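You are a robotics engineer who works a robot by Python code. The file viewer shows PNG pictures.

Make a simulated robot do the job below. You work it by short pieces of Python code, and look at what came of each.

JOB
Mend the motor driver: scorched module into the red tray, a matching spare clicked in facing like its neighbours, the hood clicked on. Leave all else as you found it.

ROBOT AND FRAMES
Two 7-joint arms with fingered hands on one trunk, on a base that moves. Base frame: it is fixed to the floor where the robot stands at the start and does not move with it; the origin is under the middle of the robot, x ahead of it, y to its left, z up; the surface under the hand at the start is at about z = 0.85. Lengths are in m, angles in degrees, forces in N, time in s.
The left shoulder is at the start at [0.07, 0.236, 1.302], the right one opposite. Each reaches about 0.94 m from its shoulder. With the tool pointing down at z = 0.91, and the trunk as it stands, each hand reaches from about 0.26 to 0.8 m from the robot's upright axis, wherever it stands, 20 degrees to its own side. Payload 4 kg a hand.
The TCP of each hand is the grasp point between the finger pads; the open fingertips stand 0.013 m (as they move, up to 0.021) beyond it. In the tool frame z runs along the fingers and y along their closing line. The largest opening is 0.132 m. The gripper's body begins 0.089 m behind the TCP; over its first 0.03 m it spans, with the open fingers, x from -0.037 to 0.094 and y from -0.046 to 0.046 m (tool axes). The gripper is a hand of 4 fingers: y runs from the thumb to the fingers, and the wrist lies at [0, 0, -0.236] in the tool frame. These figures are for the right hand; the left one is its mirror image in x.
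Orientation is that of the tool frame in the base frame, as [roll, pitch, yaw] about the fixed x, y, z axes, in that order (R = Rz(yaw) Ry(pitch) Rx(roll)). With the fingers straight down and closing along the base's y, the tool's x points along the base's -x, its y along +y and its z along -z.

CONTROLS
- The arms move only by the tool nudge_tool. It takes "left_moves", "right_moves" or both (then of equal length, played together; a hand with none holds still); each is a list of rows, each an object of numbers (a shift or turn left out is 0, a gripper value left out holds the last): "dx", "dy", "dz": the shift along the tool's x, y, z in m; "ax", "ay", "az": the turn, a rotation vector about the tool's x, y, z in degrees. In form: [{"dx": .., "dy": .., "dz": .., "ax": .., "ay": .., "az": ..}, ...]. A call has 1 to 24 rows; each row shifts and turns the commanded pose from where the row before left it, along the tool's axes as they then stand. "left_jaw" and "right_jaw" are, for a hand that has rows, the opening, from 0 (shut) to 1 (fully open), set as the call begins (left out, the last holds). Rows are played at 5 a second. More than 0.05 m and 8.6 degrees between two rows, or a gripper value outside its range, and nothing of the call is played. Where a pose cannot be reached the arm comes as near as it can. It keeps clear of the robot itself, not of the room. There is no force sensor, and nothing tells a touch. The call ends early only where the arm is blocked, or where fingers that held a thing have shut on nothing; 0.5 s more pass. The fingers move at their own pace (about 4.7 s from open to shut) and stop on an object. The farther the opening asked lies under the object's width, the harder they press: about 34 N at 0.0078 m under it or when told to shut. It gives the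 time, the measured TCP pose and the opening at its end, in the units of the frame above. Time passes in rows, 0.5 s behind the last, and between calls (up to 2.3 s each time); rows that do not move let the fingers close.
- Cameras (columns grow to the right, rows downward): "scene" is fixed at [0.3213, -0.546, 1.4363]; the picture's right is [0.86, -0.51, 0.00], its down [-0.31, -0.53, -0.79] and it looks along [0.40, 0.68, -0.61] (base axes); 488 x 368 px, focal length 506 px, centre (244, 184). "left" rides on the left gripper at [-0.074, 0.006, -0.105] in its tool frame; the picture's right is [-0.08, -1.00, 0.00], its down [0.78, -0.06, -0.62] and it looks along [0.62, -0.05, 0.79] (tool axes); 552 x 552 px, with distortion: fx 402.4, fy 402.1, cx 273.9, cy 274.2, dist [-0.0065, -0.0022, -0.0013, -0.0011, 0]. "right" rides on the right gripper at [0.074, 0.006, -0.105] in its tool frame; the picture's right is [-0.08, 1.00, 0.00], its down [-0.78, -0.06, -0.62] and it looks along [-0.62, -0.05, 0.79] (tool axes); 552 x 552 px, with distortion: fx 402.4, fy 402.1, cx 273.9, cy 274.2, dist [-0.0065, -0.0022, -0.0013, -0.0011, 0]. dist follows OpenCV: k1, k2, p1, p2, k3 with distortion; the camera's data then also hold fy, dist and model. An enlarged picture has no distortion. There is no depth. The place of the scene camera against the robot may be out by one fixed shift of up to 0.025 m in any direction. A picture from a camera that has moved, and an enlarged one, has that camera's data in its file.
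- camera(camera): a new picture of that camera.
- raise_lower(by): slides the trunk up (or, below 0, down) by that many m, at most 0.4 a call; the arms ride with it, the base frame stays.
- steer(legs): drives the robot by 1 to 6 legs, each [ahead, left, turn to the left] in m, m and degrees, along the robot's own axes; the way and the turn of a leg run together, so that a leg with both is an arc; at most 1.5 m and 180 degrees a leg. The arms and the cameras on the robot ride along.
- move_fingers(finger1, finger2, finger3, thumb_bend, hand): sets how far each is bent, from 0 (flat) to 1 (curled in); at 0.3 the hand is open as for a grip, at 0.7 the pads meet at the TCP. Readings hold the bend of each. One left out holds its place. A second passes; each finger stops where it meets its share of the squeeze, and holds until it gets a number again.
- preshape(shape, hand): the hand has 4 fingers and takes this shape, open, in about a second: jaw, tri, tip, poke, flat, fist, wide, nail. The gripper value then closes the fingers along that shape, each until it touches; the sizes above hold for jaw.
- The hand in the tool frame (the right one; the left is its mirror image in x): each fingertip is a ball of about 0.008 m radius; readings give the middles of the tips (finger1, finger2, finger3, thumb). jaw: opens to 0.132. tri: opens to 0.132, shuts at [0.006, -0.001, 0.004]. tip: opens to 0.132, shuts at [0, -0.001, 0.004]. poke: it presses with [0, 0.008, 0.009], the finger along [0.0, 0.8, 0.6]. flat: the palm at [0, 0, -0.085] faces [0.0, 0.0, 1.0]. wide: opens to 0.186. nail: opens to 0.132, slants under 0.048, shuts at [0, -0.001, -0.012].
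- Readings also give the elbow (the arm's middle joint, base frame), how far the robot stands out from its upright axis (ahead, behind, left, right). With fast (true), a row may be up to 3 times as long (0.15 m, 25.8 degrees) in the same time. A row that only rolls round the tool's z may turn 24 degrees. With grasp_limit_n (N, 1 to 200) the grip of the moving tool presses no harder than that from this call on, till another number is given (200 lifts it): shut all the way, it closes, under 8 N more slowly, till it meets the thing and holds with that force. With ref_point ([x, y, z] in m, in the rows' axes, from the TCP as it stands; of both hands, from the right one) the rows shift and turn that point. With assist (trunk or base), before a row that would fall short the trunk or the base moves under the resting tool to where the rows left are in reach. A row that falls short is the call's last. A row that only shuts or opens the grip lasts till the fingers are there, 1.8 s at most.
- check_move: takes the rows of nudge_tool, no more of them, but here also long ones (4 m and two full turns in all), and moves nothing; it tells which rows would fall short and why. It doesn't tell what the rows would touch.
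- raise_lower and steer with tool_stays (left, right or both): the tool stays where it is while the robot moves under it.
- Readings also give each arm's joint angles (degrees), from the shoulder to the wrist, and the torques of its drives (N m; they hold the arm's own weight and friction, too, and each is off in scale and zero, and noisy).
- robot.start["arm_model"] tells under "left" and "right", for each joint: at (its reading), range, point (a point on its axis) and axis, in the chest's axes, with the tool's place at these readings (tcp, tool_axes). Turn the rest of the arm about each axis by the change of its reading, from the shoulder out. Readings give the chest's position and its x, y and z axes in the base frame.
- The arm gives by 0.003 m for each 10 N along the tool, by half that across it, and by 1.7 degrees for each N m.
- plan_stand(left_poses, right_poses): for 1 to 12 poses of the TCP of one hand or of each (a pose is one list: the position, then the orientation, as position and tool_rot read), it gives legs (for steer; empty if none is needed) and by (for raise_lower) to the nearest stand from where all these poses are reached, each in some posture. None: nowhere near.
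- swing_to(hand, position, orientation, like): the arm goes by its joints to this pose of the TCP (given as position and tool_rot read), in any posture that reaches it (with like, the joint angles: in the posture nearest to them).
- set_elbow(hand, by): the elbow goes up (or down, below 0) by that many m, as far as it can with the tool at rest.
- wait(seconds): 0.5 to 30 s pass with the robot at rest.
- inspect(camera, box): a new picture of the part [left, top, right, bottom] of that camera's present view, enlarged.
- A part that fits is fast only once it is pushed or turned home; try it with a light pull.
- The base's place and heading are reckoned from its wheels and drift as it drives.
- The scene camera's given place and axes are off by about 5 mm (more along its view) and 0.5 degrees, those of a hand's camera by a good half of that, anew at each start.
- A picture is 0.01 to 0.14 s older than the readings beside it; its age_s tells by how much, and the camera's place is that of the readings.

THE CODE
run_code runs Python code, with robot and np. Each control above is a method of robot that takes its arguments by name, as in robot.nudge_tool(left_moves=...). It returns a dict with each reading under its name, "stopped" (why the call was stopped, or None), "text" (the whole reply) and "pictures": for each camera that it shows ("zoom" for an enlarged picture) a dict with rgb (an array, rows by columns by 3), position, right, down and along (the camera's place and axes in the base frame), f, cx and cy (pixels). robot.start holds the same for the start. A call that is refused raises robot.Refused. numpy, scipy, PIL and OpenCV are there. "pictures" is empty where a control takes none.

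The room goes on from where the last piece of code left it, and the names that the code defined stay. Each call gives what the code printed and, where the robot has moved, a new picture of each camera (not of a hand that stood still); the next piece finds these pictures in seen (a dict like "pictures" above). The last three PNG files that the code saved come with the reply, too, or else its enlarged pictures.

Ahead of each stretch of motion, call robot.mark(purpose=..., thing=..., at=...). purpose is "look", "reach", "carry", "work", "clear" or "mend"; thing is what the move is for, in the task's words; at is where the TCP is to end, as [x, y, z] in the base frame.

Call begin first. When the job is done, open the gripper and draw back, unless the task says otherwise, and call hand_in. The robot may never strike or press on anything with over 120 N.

Request:
begin()

```text
The code runs in /workdir/runs/start0.
clock: 0.0
left_position: [0.4329, 0.3424, 1.0876]
left_tool_rot: [180.0, 0.0, 180.0]
left_opening: 0.1319
left_shape: jaw
left_bend: [0.3, 0.3, 0.3, 0.3]
left_fingertips: [[-0.0236, 0.0737, 0.0058], [0.0001, 0.0746, 0.0045], [0.0234, 0.0741, 0.0054], [0.0001, -0.0764, 0.0044]]
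left_joint angles: [-25.8, 130.8, 24.3, 123.9, -61.9, 24.8, -121.8]
left_joint torques: [12.77, 8.98, 6.44, -3.37, 0.12, -0.12, 0.21]
left_elbow: [0.2002, 0.4901, 1.5021]
right_position: [0.5595, 0.011, 1.0759]
right_tool_rot: [-179.8, -0.1, 180.0]
right_opening: 0.1318
right_shape: jaw
right_bend: [0.3, 0.3, 0.3, 0.3]
right_fingertips: [[0.0227, 0.074, 0.0049], [0.0001, 0.0737, 0.0046], [-0.0229, 0.0737, 0.006], [-0.0004, -0.0741, 0.0045]]
right_joint angles: [108.5, 4.6, -102.3, 77.0, -83.7, 20.2, 71.5]
right_joint torques: [21.1, 2.54, 8.58, -2.36, -0.08, 0.0, -0.12]
right_elbow: [0.4041, -0.2298, 1.4058]
trunk travel left (down, up): [-0.781, 0.159]
robot x, y, heading: [-0.0021, 0.0022, 0.4]
stands out: [0.609, 0.288, 0.577, 0.303]
chest position: [0.0041, 0.002, 1.3013]
chest axes: [[1.0, 0.0, -0.0035], [0.0, 1.0, -0.0015], [0.0035, 0.0015, 1.0]]
at 0 s; pictures: scene, right, left
```

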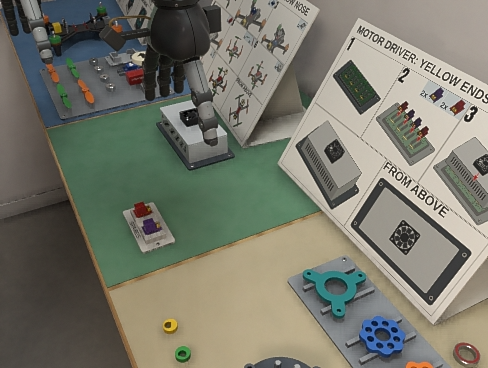

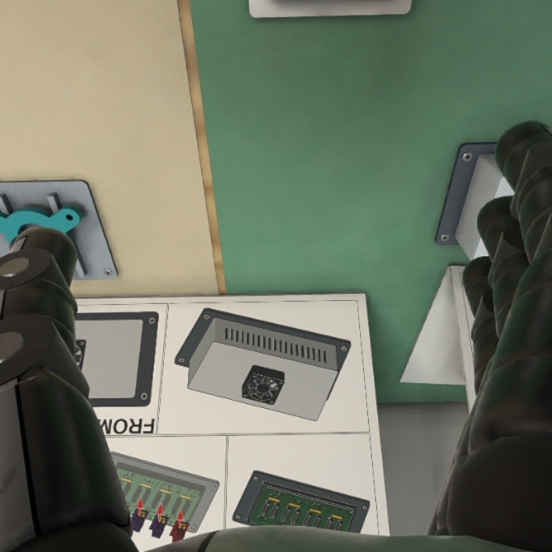

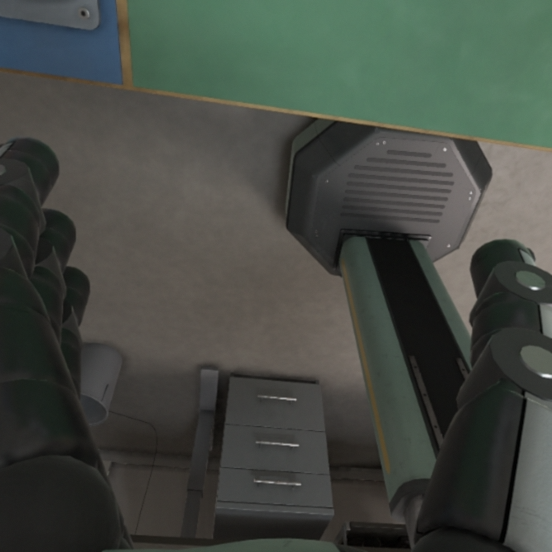

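```python
from PIL import Image
import json
def save(p,name,scale=1):
    im=Image.fromarray(np.asarray(p['rgb']).astype(np.uint8))
    if scale!=1: im=im.resize((im.width*scale,im.height*scale),Image.LANCZOS)
    im.save(name)
print(robot.start.keys())
print(robot.start['arm_model'])
for k,p in robot.start['pictures'].items():
    print(k,{a:b for a,b in p.items() if a!='rgb'})
r=robot.inspect(camera='scene',box=[270,10,488,330]); save(r['pictures']['zoom'],'a.png'); print(r['text'])
r=robot.inspect(camera='scene',box=[140,85,250,180]); save(r['pictures']['zoom'],'b.png')
r=robot.inspect(camera='scene',box=[110,190,190,260]); save(r['pictures']['zoom'],'c.png')
print({a:b for a,b in r['pictures']['zoom'].items() if a!='rgb'}, r['pictures']['zoom']['rgb'].shape)
```

```text
dict_keys(['stopped', 'text', 'clock', 'left_position', 'left_tool_rot', 'left_opening', 'left_shape', 'left_bend', 'left_fingertips', 'left_joint angles', 'left_joint torques', 'left_elbow', 'right_position', 'right_tool_rot', 'right_opening', 'right_shape', 'right_bend', 'right_fingertips', 'right_joint angles', 'right_joint torques', 'right_elbow', 'trunk travel left (down, up)', 'robot x, y, heading', 'stands out', 'chest position', 'chest axes', 'pictures', 'arm_model'])
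{'left': {'at': [-25.83, 130.8, 24.25, 123.92, -61.93, 24.83, -121.83], 'range': [[-66.0, 170.0], [-23.0, 147.0], [-147.0, 147.0], [2.0, 144.0], [-84.0, 84.0], [-115.0, 115.0], [-172.0, 172.0]], 'point': [[0.0654, 0.1604, 0.0007], [0.0654, 0.2336, 0.0009], [0.0948, 0.3124, 0.0624], [0.1936, 0.4878, 0.2023], [0.3959, 0.3222, 0.0968], [0.4244, 0.3398, 0.0258], [0.4247, 0.3399, -0.0292]], 'axis': [[0.0, -1.0, -0.0015], [0.9017, 0.0006, -0.4325], [-0.2826, -0.7561, -0.5903], [0.0719, 0.5969, -0.7991], [-0.7683, -0.4778, -0.426], [-0.5274, 0.8496, -0.0016], [-0.0065, -0.0022, 1.0]], 'slides': [False, False, False, False, False, False, False], 'tcp': [0.4259, 0.3403, -0.2105], 'tool_axes': [[-1.0, -0.0001, -0.0065], [-0.0001, 1.0, 0.0022], [0.0065, 0.0022, -1.0]]}, 'right': {'at': [108.49, 4.63, -102.35, 76.95, -83.71, 20.24, 71.47], 'range': [[-66.0, 170.0], [-23.0, 147.0], [-147.0, 147.0], [2.0, 144.0], [-84.0, 84.0], [-115.0, 115.0], [-172.0, 172.0]], 'point': [[0.0654, -0.1642, 0.0003], [0.0654, -0.2374, 0.0002], [0.1638, -0.2459, 0.0334], [0.3979, -0.235, 0.1056], [0.5245, 0.0163, 0.0888], [0.5507, 0.0078, 0.0153], [0.551, 0.0079, -0.0397]], 'axis': [[0.0, -1.0, -0.0015], [0.3205, 0.0014, -0.9472], [0.9442, -0.0811, 0.3194], [-0.2968, 0.2118, 0.9312], [0.8875, -0.2989, 0.3508], [0.318, 0.9481, 0.0034], [0.006, 0.0016, -1.0]], 'slides': [False, False, False, False, False, False, False], 'tcp': [0.5521, 0.0081, -0.2211], 'tool_axes': [[-1.0, 0.0002, -0.006], [0.0002, 1.0, 0.0016], [0.006, 0.0016, -1.0]]}}
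scene {'position': array([ 0.3213, -0.546 ,  1.4363]), 'right': array([ 0.8629, -0.5053,  0.    ]), 'down': array([-0.3094, -0.5284, -0.7907]), 'along': array([ 0.3995,  0.6823, -0.6123]), 'f': 505.5, 'cx': 244.0, 'cy': 184.0, 'age_s': 0.045}
right {'position': array([0.4859, 0.0168, 1.1806]), 'right': array([ 0.0781,  0.997 , -0.0026]), 'down': array([ 0.7865, -0.06  ,  0.6147]), 'along': array([ 0.6126, -0.0501, -0.7888]), 'f': 402.4, 'cx': 273.9, 'cy': 274.2, 'fy': 402.1, 'dist': array([-0.0065, -0.0022, -0.0013, -0.0011,  0.    ]), 'model': 'radial', 'age_s': 0.04}
left {'position': array([0.5105, 0.3497, 1.1927]), 'right': array([ 7.690e-02, -9.971e-01, -2.000e-04]), 'down': array([-0.7852, -0.0606,  0.6162]), 'along': array([-0.6144, -0.0472, -0.7876]), 'f': 402.4, 'cx': 273.9, 'cy': 274.2, 'fy': 402.1, 'dist': array([-0.0065, -0.0022, -0.0013, -0.0011,  0.    ]), 'model': 'radial', 'age_s': 0.047}
1.15 times; it has an f, cx and cy of its own
{'position': array([ 0.3213, -0.546 ,  1.4363]), 'right': array([ 0.8629, -0.5053,  0.    ]), 'down': array([-0.3094, -0.5284, -0.7907]), 'along': array([ 0.3995,  0.6823, -0.6123]), 'f': 2657.7, 'cx': 738.2, 'cy': -31.5, 'age_s': 0.045} (368, 488, 3)
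at 0 s; pictures: a.png, b.png, c.png
```

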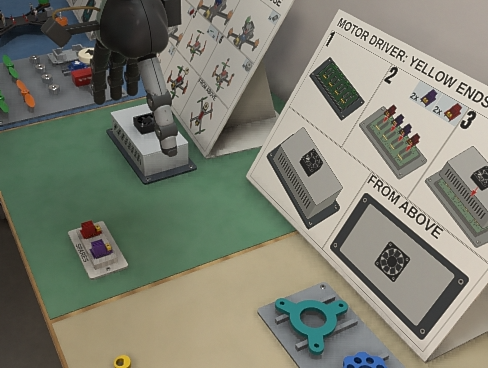

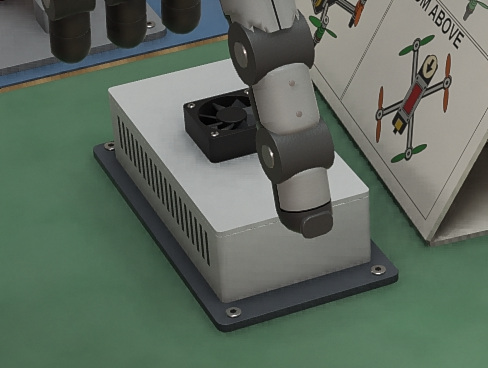

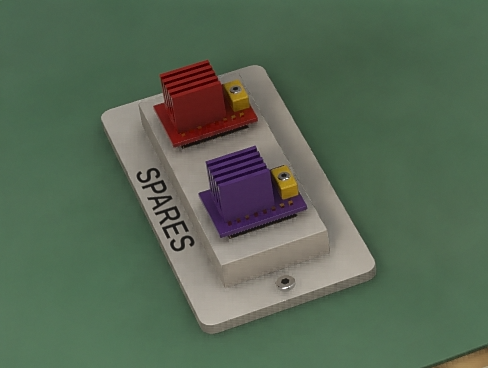

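```python
r=robot.inspect(camera='scene',box=[340,15,488,130]); save(r['pictures']['zoom'],'a.png',2)
r=robot.inspect(camera='scene',box=[370,80,488,200]); save(r['pictures']['zoom'],'b.png',2)
r=robot.inspect(camera='scene',box=[0,0,200,150]); save(r['pictures']['zoom'],'c.png',2)
```

```text
at 0 s; pictures: a.png, b.png, c.png
```

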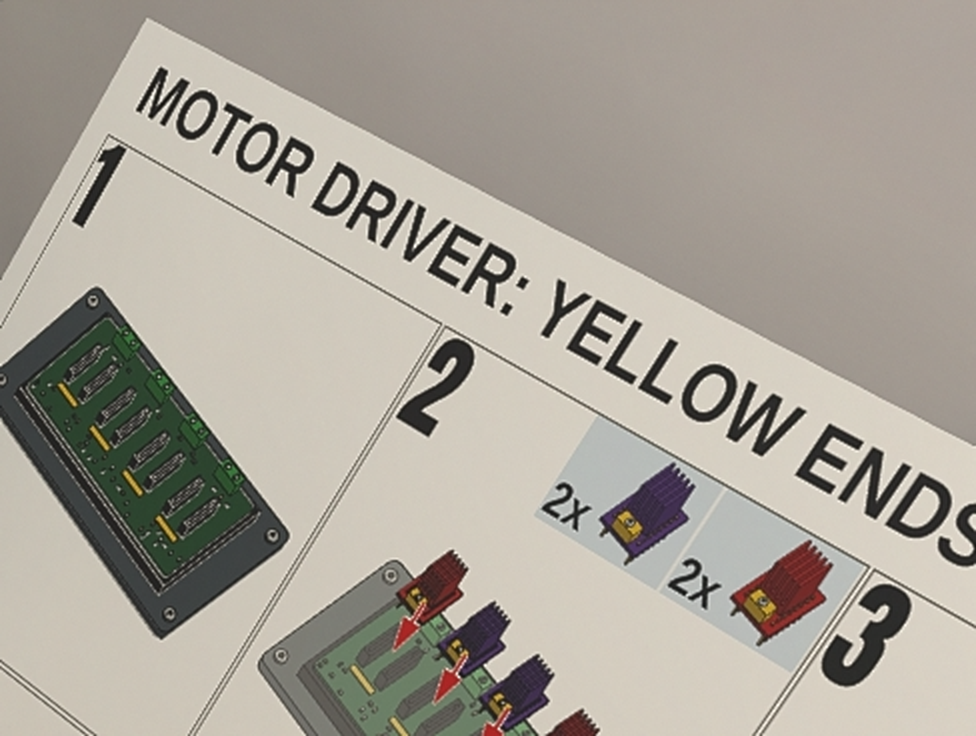

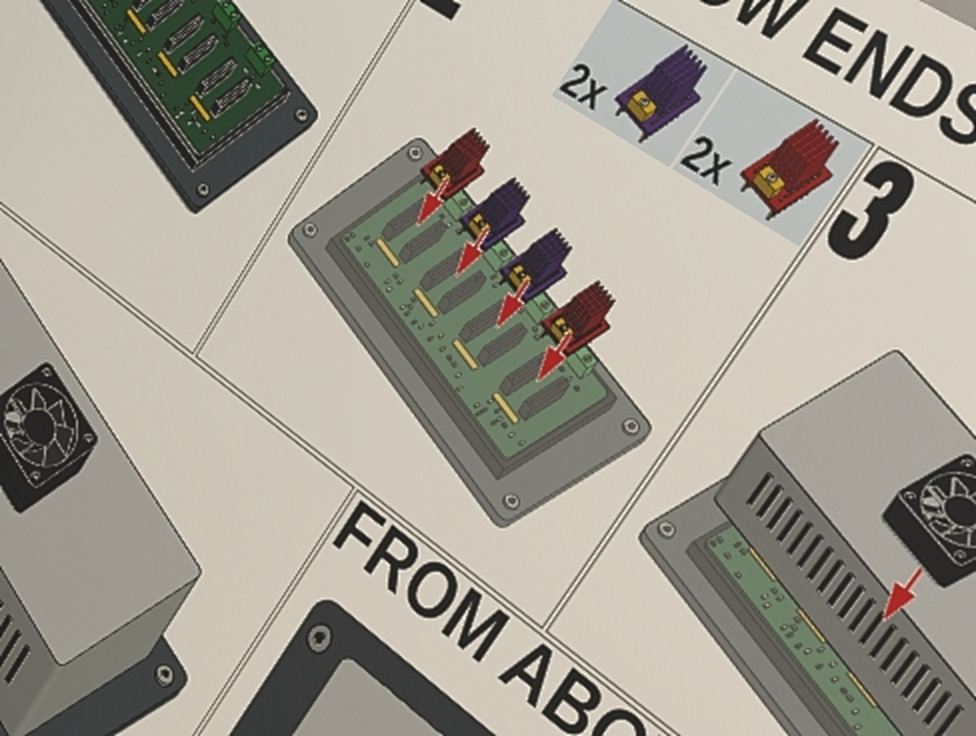

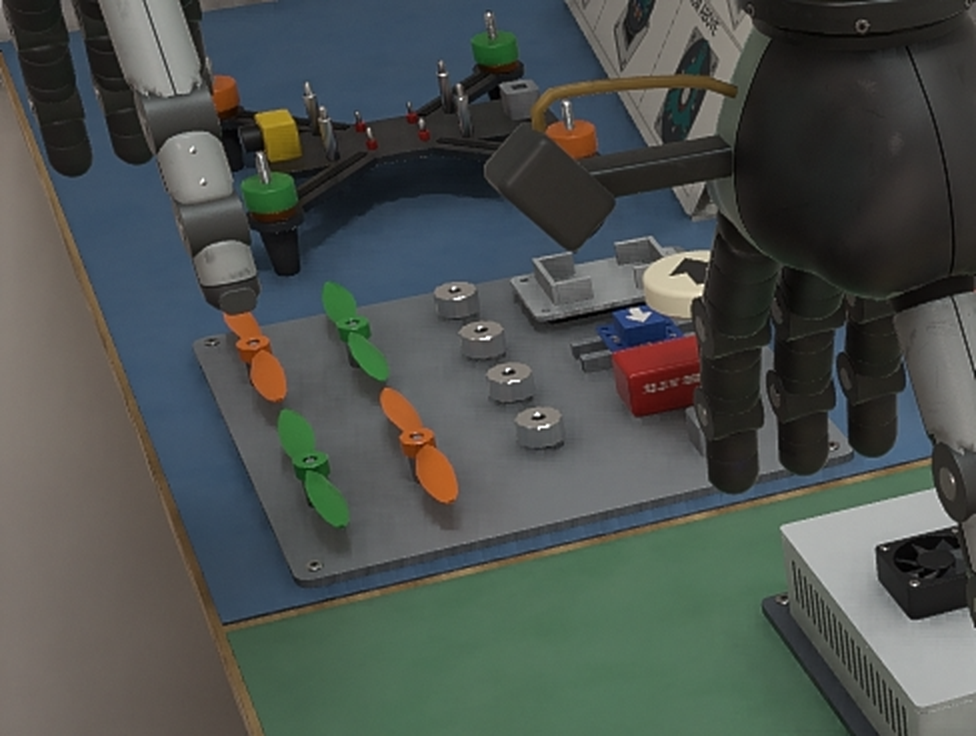

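```python
import cv2
from scipy.spatial.transform import Rotation as Rot
def ray(p,u,v):
    if 'dist' in p and p.get('dist') is not None:
        K=np.array([[p['f'],0,p['cx']],[0,p.get('fy',p['f']),p['cy']],[0,0,1]])
        x,y=cv2.undistortPoints(np.array([[[u,v]]],float),K,np.array(p['dist'],float))[0,0]
    else:
        x=(u-p['cx'])/p['f']; y=(v-p['cy'])/p.get('fy',p['f'])
    d=np.array(p['right'])*x+np.array(p['down'])*y+np.array(p['along'])
    return np.array(p['position'],float), d/np.linalg.norm(d)
def onz(p,u,v,z=0.85):
    o,d=ray(p,u,v); return o+d*(z-o[2])/d[2]
def proj(p,X):
    X=np.array(X,float)-np.array(p['position'])
    c=np.array([X@np.array(p['right']),X@np.array(p['down']),X@np.array(p['along'])])
    x,y=c[0]/c[2],c[1]/c[2]
    if 'dist' in p and p.get('dist') is not None:
        k1,k2,p1,p2,k3=p['dist']; r2=x*x+y*y; s=1+k1*r2+k2*r2*r2+k3*r2**3
        x,y=x*s+2*p1*x*y+p2*(r2+2*x*x), y*s+p1*(r2+2*y*y)+2*p2*x*y
    return np.array([p['cx']+p['f']*x,p['cy']+p.get('fy',p['f'])*y])
def tri(obs):
    A=np.zeros((3,3));b=np.zeros(3);R=[]
    for p,u,v in obs:
        o,d=ray(p,u,v);M=np.eye(3)-np.outer(d,d);A+=M;b+=M@o;R.append((o,M))
    X=np.linalg.solve(A,b)
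    return X,[float(np.linalg.norm(M@(X-o))) for o,M in R]
np.set_printoptions(precision=4,suppress=True)
S=robot.start['pictures']['scene'];R0=robot.start['pictures']['right'];L0=robot.start['pictures']['left']
for n,(u,v) in dict(green_nl=(48,128),green_nr=(107,287),beige_end=(135,367),green_fr=(325,210),tl=(0,0),tr=(487,0),br=(487,367),bl=(0,367),card1=(279,163),card2=(435,324),cardL=(243,148),cardL2=(295,137),plate1=(190,169),plate2=(235,156),plate3=(157,123),sp1=(143,253),sp2=(175,241),sp3=(123,211)).items():
    print(n,onz(S,u,v))
print('right')
for n,(u,v) in dict(plate1=(460,143),plate2=(435,244),sp2=(250,17),sp4=(411,13),card1=(365,294),cardL=(450,265),cardL2=(401,381),edge=(400,402),line1=(185,0),line2=(221,292)).items():
    print(n,onz(R0,u,v))
print('left')
for n,(u,v) in dict(green_nl=(127,87),edge=(551,145)).items():
    print(n,onz(L0,u,v))
save(S,'a.png',2);save(R0,'b.png',2);save(L0,'c.png',2)
```

```text
green_nl [0.4321 0.5007 0.85  ]
green_nr [ 0.3991 -0.0066  0.85  ]
beige_end [ 0.3875 -0.1545  0.85  ]
green_fr [ 0.7899 -0.0305  0.85  ]
tl [0.494 1.475 0.85 ]
tr [1.9961 0.5954 0.85  ]
br [ 0.7795 -0.3841  0.85  ]
bl [ 0.2371 -0.0665  0.85  ]
card1 [0.799  0.1312 0.85  ]
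card2 [ 0.7726 -0.3027  0.85  ]
cardL [0.764  0.2142 0.85  ]
cardL2 [0.8821 0.1945 0.85  ]
plate1 [0.6364 0.2027 0.85  ]
plate2 [0.7351 0.1971 0.85  ]
plate3 [0.6483 0.3989 0.85  ]
sp1 [0.4718 0.0329 0.85  ]
sp2 [0.5276 0.0321 0.85  ]
sp3 [0.4793 0.1482 0.85  ]
right
plate1 [0.6167 0.161  0.85  ]
plate2 [0.7172 0.157  0.85  ]
sp2 [ 0.5152 -0.0029  0.85  ]
sp4 [0.5213 0.1086 0.85  ]
card1 [0.7773 0.0921 0.85  ]
cardL [0.7446 0.1767 0.85  ]
cardL2 [0.9333 0.1488 0.85  ]
edge [0.9806 0.1529 0.85  ]
line1 [ 0.502  -0.0459  0.85  ]
line2 [ 0.7626 -0.063   0.85  ]
left
green_nl [0.4221 0.4597 0.85  ]
edge [0.4034 0.1    0.85  ]
at 0 s; pictures: a.png, b.png, c.png
```

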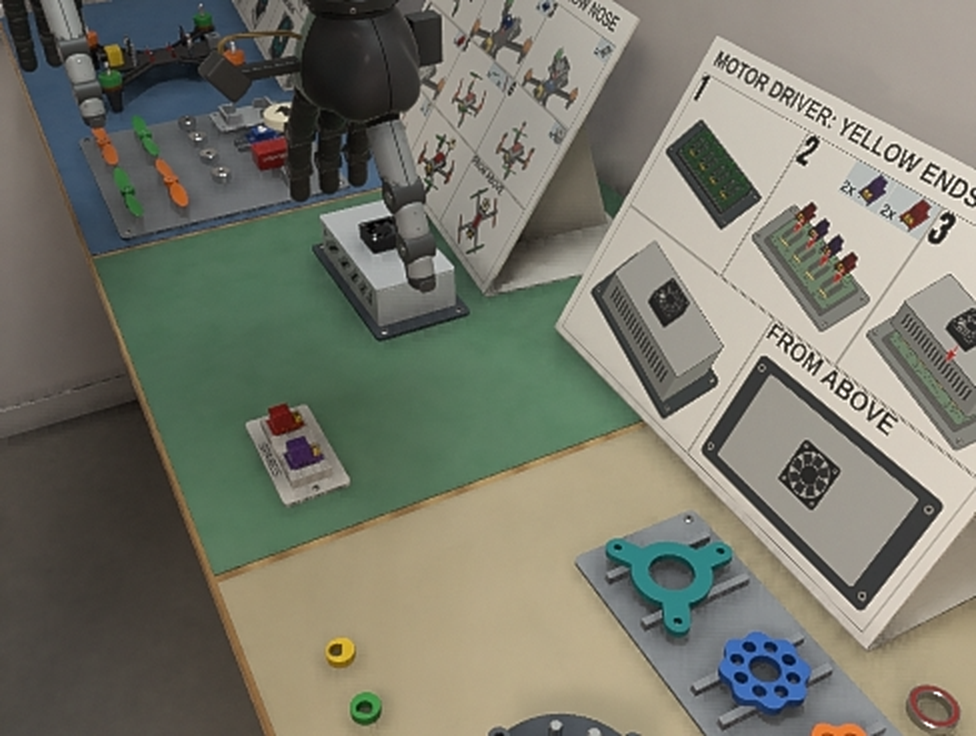

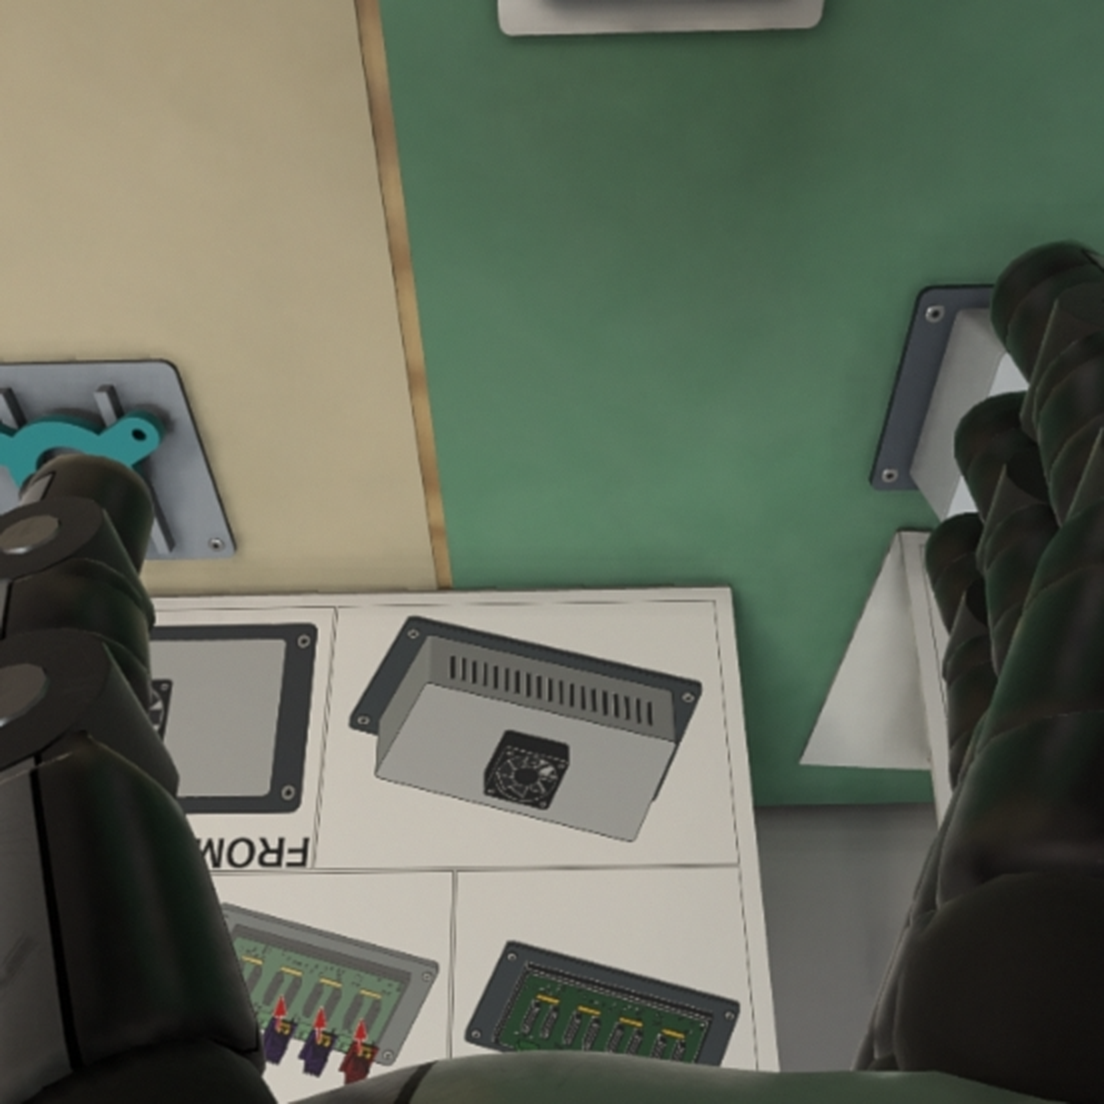

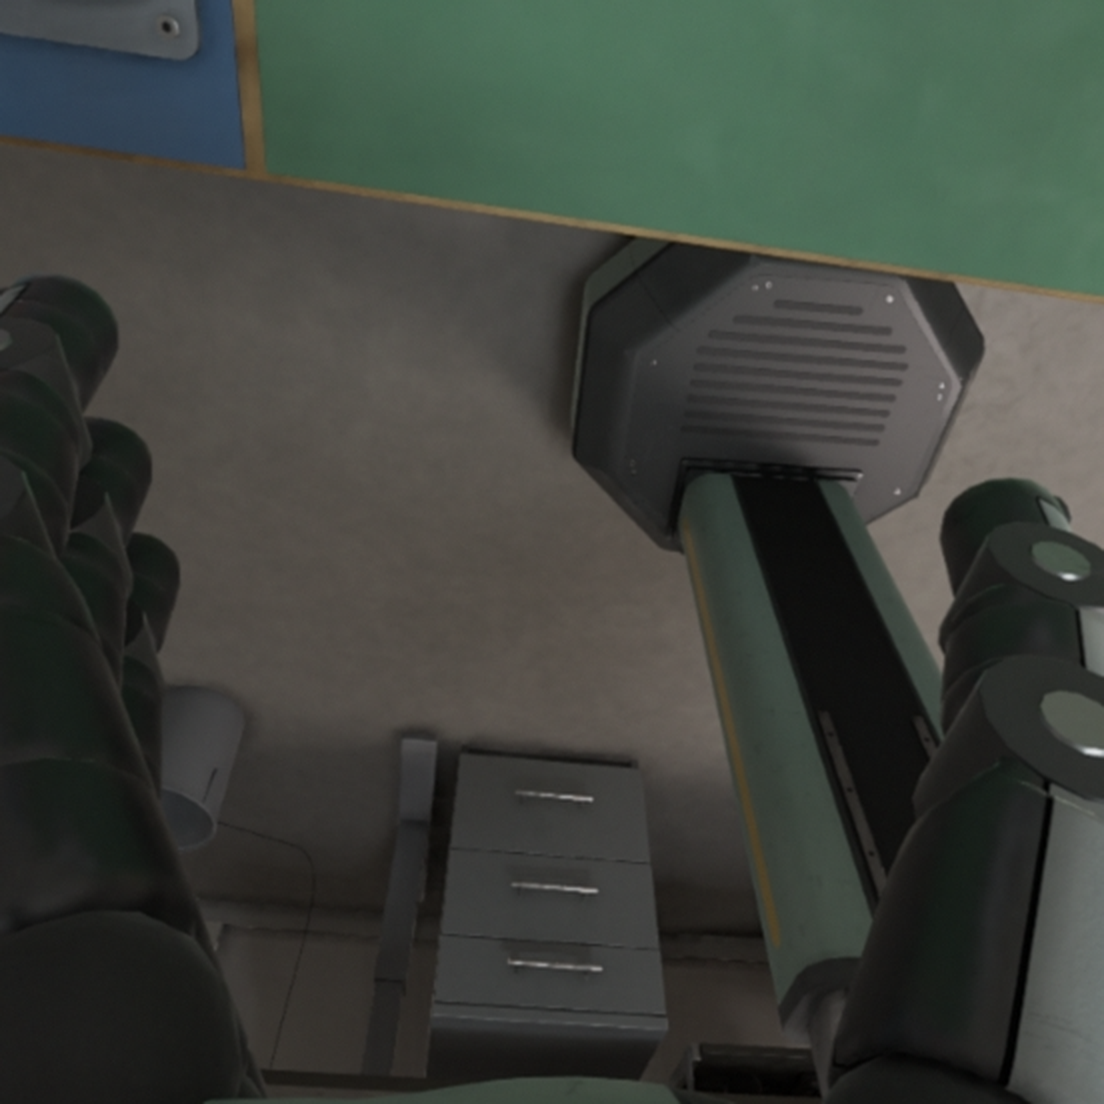

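```python
def zoom(cam,box,name=None,scale=2):
    r=robot.inspect(camera=cam,box=[int(b) for b in box]); p=r['pictures']['zoom']
    if name: save(p,name,scale)
    return p
zoom('scene',[100,40,190,110],'a.png');zoom('scene',[130,250,488,368],'b.png');zoom('left',[280,420,460,552],'c.png')
```

```text
at 0 s; pictures: a.png, b.png, c.png
```

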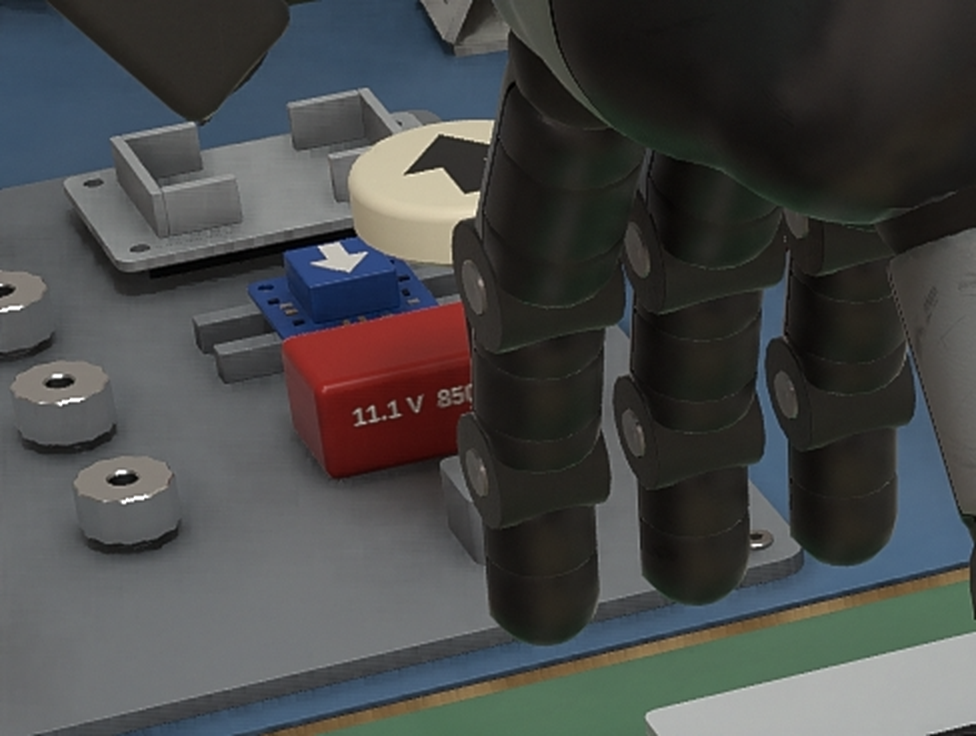

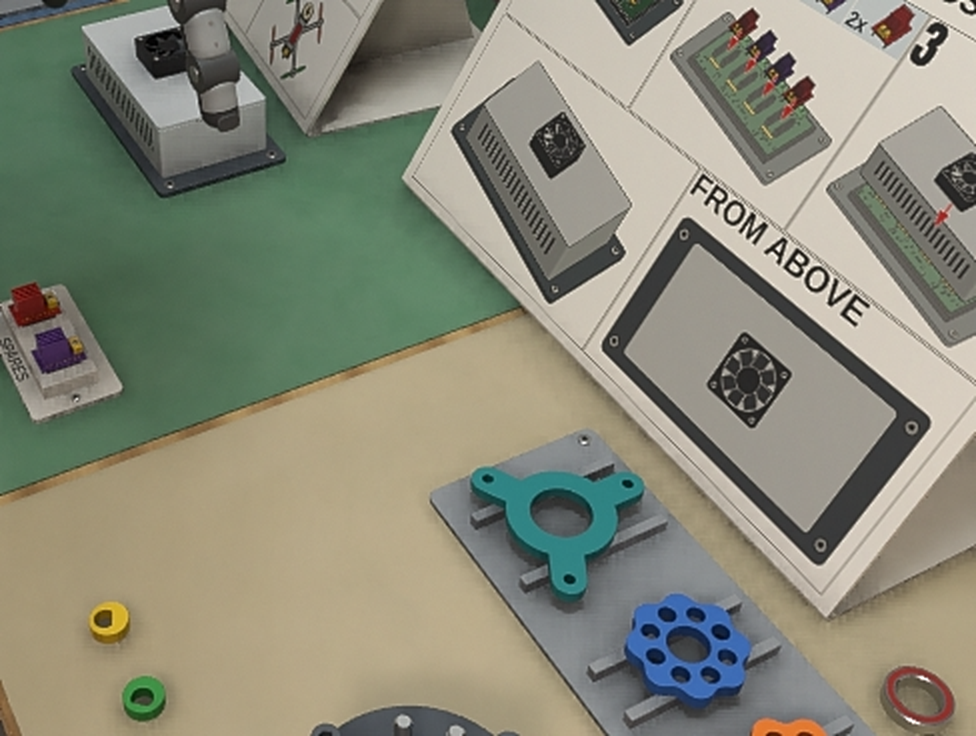

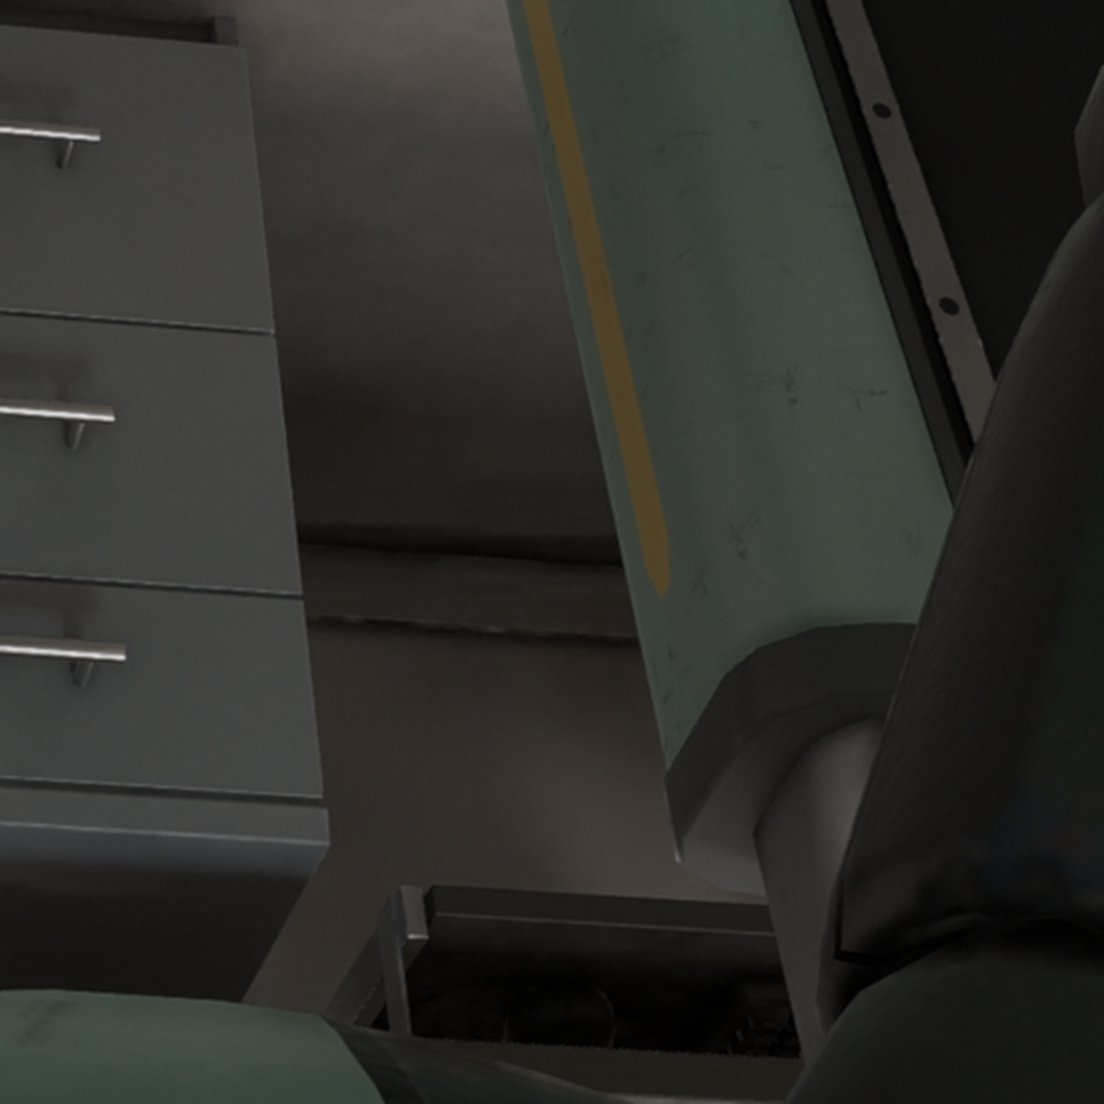

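```python
zoom('scene',[0,0,100,75],'a.png');zoom('scene',[70,0,170,75],'b.png');zoom('scene',[230,50,350,170],'c.png')
```

```text
at 0 s; pictures: a.png, b.png, c.png
```

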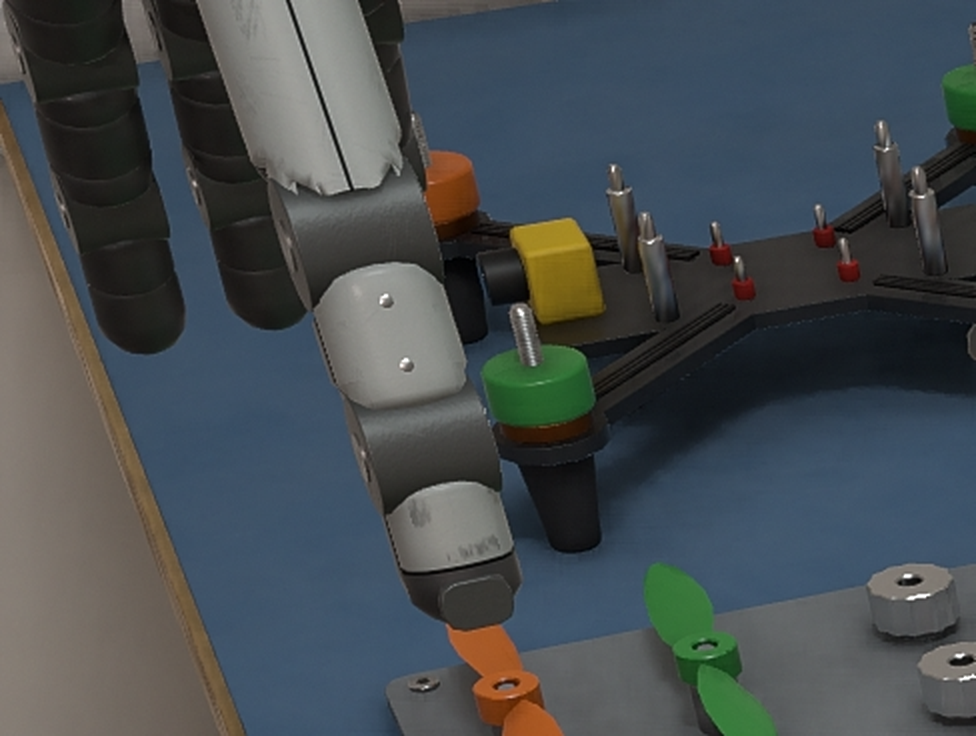

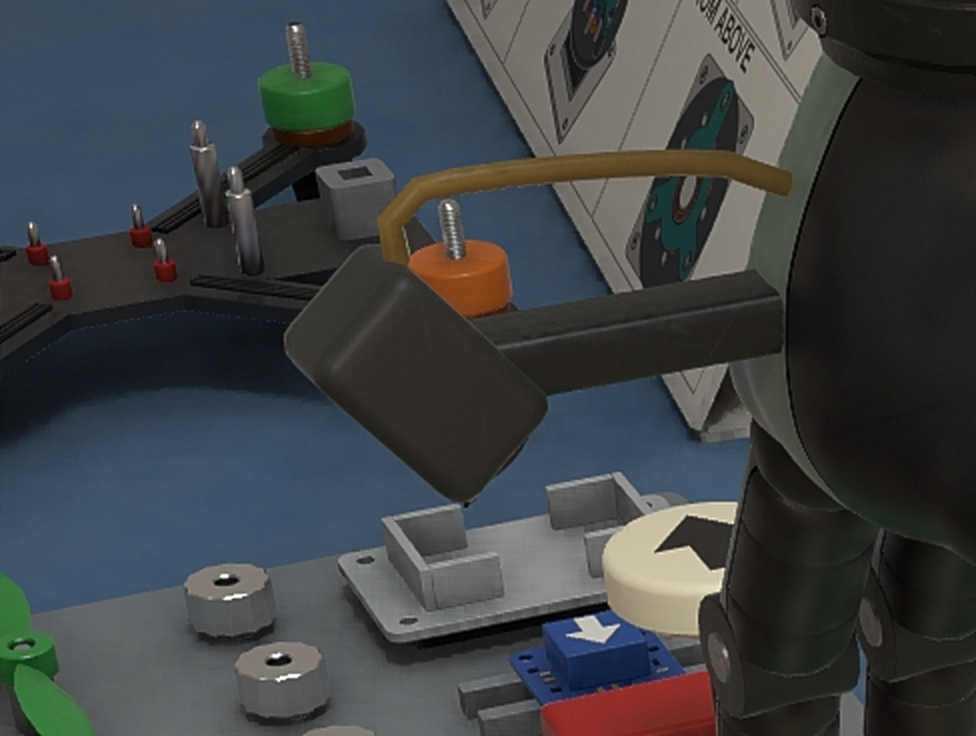

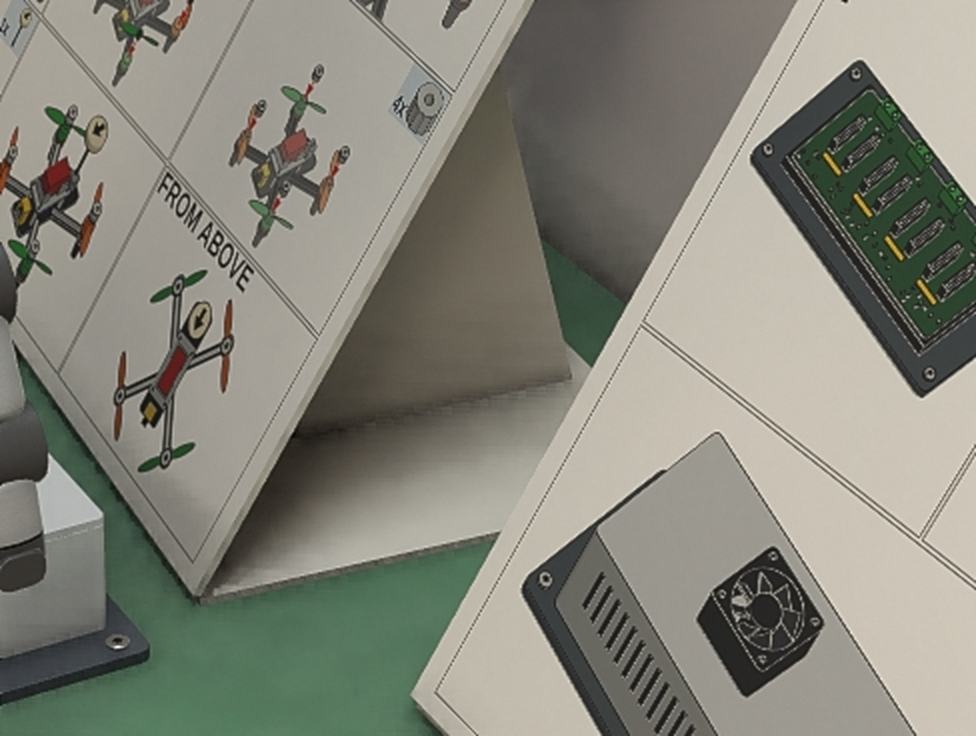

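```python
from PIL import ImageDraw
def tiles(items,name,cols=3,size=330):
    ims=[]
    for p,lab in items:
        im=Image.fromarray(np.asarray(p['rgb']).astype(np.uint8))
        ims.append(im)
    w=max(i.width for i in ims);h=max(i.height for i in ims)
    rows=(len(ims)+cols-1)//cols
    W=Image.new('RGB',(w*cols,h*rows))
    for k,im in enumerate(ims): W.paste(im,((k%cols)*w,(k//cols)*h))
    W.save(name); return w,h
Zs1=zoom('scene',[155,98,245,175],'a.png')
Zr1=zoom('right',[420,135,540,255],'b.png')
Zs2=zoom('scene',[305,230,386,291]);Zs3=zoom('scene',[30,85,111,146]);Zr2=zoom('right',[60,220,152,312]);Zl1=zoom('left',[45,0,137,92])
print(tiles([(Zs2,''),(Zs3,''),(Zr2,''),(Zl1,'')],'c.png',cols=2))
for z in (Zr1,Zr2,Zl1): print({a:b for a,b in z.items() if a!='rgb'})
```

```text
(552, 552)
{'position': array([0.4859, 0.0168, 1.1806]), 'right': array([ 0.0781,  0.997 , -0.0026]), 'down': array([ 0.7865, -0.06  ,  0.6147]), 'along': array([ 0.6126, -0.0501, -0.7888]), 'f': 1831.3, 'cx': -666.3, 'cy': 637.0, 'age_s': 0.04}
{'position': array([0.4859, 0.0168, 1.1806]), 'right': array([ 0.0781,  0.997 , -0.0026]), 'down': array([ 0.7865, -0.06  ,  0.6147]), 'along': array([ 0.6126, -0.0501, -0.7888]), 'f': 2408.3, 'cx': 1280.8, 'cy': 324.2, 'age_s': 0.04}
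{'position': array([0.5105, 0.3497, 1.1927]), 'right': array([ 0.0769, -0.9971, -0.0002]), 'down': array([-0.7852, -0.0606,  0.6162]), 'along': array([-0.6144, -0.0472, -0.7876]), 'f': 2395.4, 'cx': 1365.6, 'cy': 1636.6, 'age_s': 0.047}
at 0 s; pictures: a.png, b.png, c.png
```

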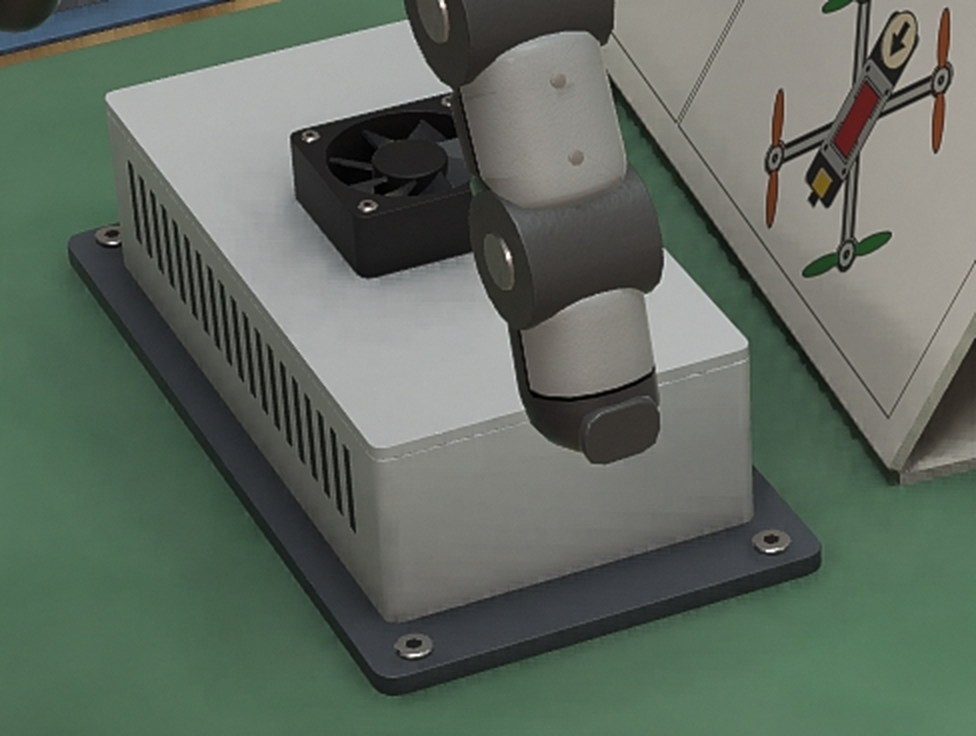

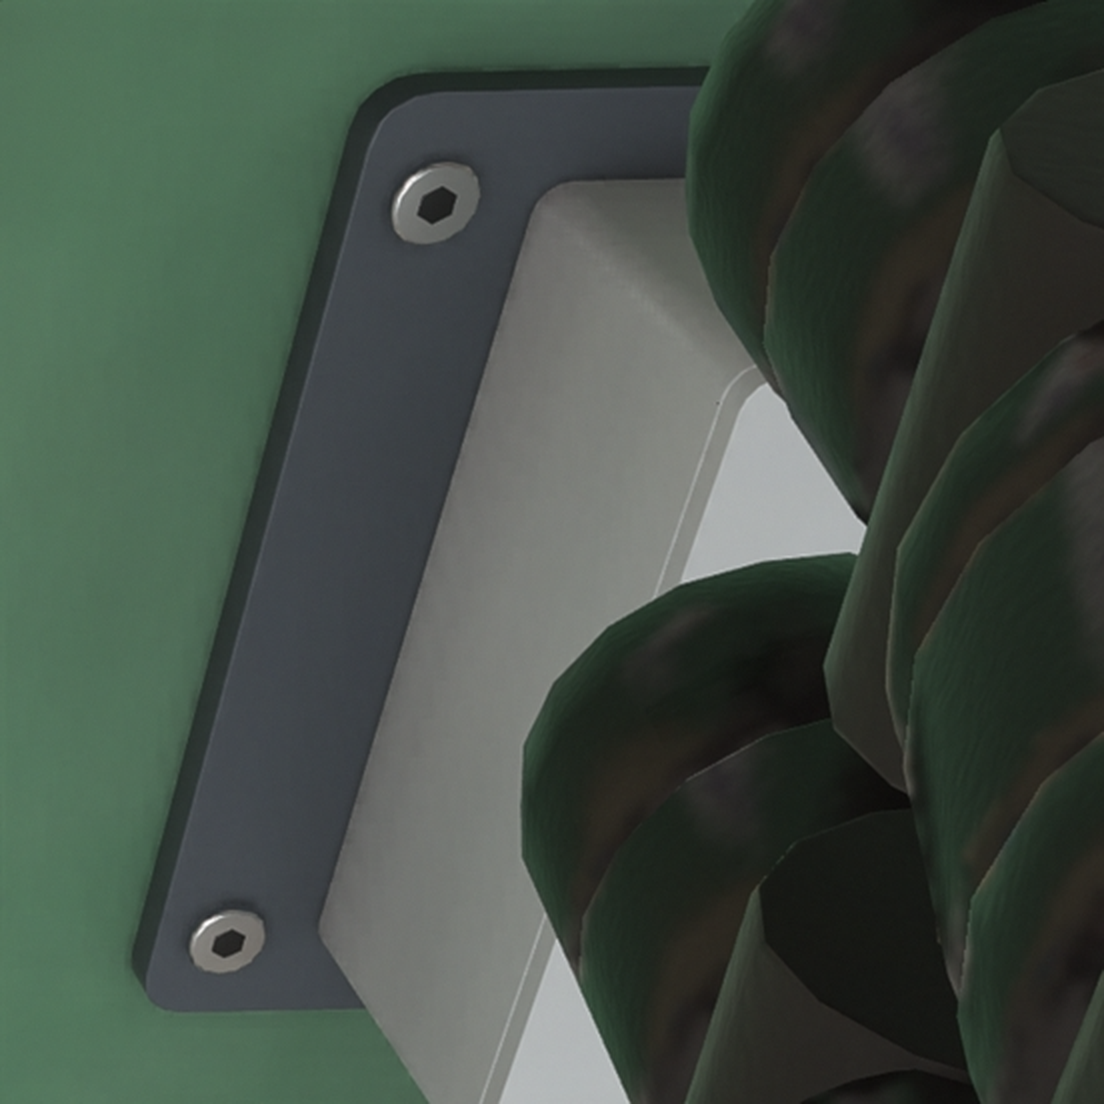

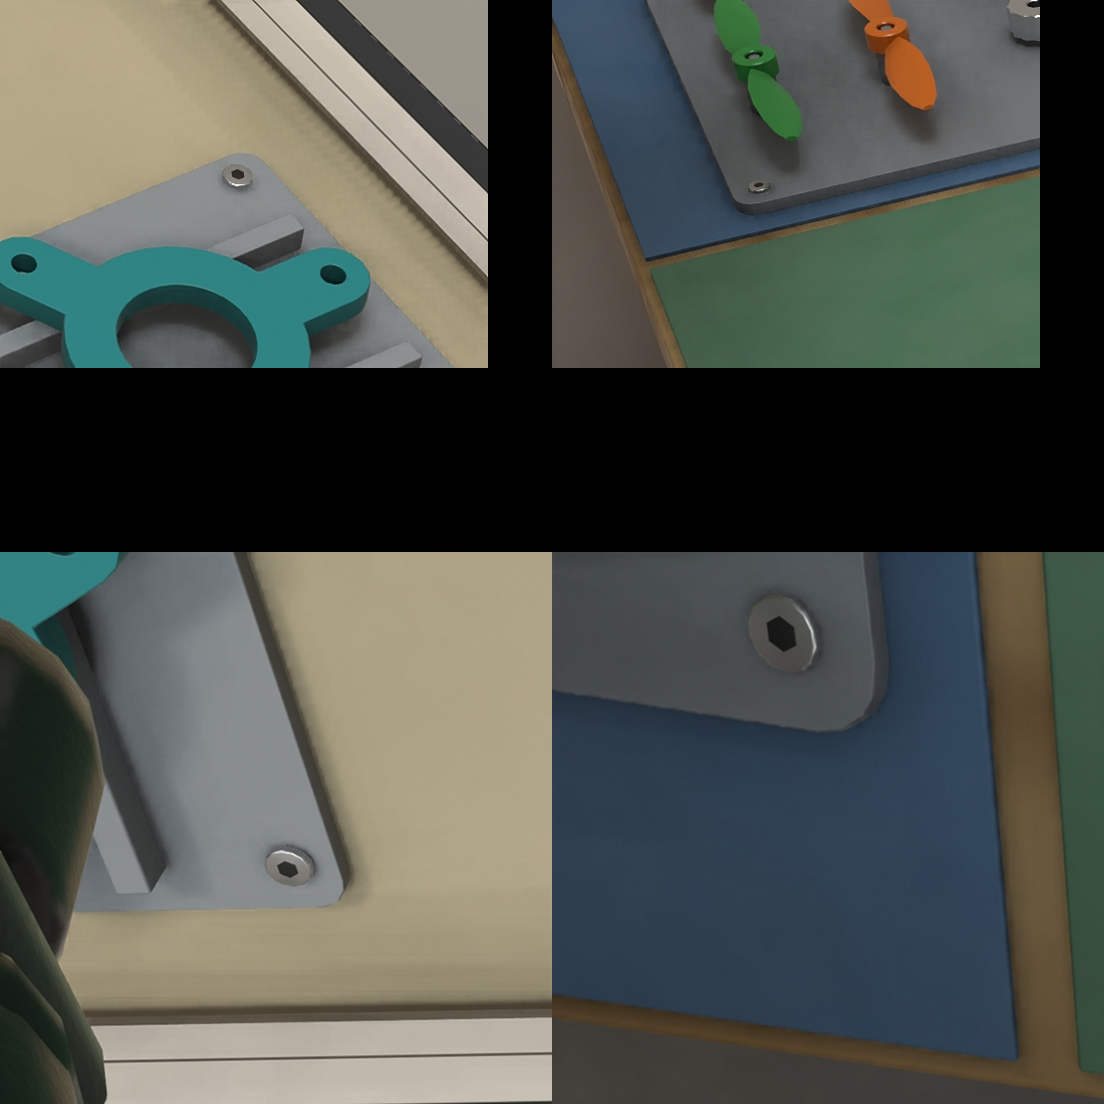

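```python
from scipy.optimize import least_squares
def Rm(rpy): return Rot.from_euler('xyz',rpy,degrees=True).as_matrix()
Zf=zoom('scene',[100,40,190,110]);Zg=zoom('scene',[0,0,100,75]);Zsp=zoom('scene',[110,195,191,256],'a.png')
st=robot.start
def tipw(st,h,i): return np.array(st[h+'_position'])+Rm(st[h+'_tool_rot'])@np.array(st[h+'_fingertips'][i])
known=[(Zf,542/2,590/2,tipw(st,'right',0)),(Zf,693/2,552/2,tipw(st,'right',1)),(Zf,842/2,514/2,tipw(st,'right',2)),(Zg,140/2,310/2,tipw(st,'left',2)),(Zg,270/2,286/2,tipw(st,'left',1))]
pairs=[((Zs1,413/2,644/2),(Zr1,437/2,204/2)),((Zs1,771/2,540/2),(Zr1,229/2,943/2)),((Zs2,238,174),(Zr2,288,869-552)),((Zs3,758-552,185.5),(Zl1,781-552,634-552))]
def corr(p,x):
    q=dict(p);Rr=Rot.from_rotvec(x[3:6]).as_matrix()
    q['position']=np.array(p['position'])+x[:3]
    for k in('right','down','along'): q[k]=Rr@np.array(p[k])
    return q
def res(x):
    r=[]
    for p,u,v,X in known:
        o,d=ray(corr(p,x),u,v); r+=list(np.cross(d,X-o)/0.002)
    zs=[]
    for a,b in pairs:
        X,e=tri([(corr(a[0],x),a[1],a[2]),b]); r+=[e[0]/0.0015]; zs.append(X[2])
    r+=list((np.array(zs)-np.mean(zs))/0.002)
    r+=list(x[:3]/0.015)+list(x[3:]/np.radians(0.5))
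    return np.array(r)
sol=least_squares(res,np.zeros(6)+1e-4);xs=sol.x;print(xs[:3],np.degrees(xs[3:]),sol.fun)
for a,b in pairs: print(tri([(corr(a[0],xs),a[1],a[2]),b]))
```

```text
[-0.0029 -0.0151 -0.0071] [-0.2381  0.4443 -0.1398] [ 0.2113 -0.2541 -0.3292  0.3778 -0.274  -0.2398 -0.1229 -0.0411 -0.164
 -0.0404  0.1118  0.3045  0.5184  0.0614  0.3448  0.8102  0.7746  0.1962
  1.1833  0.6384 -0.2458 -0.2226 -0.17   -0.1948 -1.0064 -0.4725 -0.4762
  0.8885 -0.2796]
(array([0.627 , 0.1661, 0.8583]), [0.0012153392093886986, 0.0012153392093889315])
(array([0.7077, 0.1629, 0.8565]), [0.0011619645292987382, 0.0011619645292986651])
(array([ 0.7235, -0.1725,  0.8566]), [0.000294249190476572, 0.00029424919047684313])
(array([0.4688, 0.482 , 0.8567]), [0.0017748933994892098, 0.0017748933994891959])
at 0 s; pictures: a.png
```

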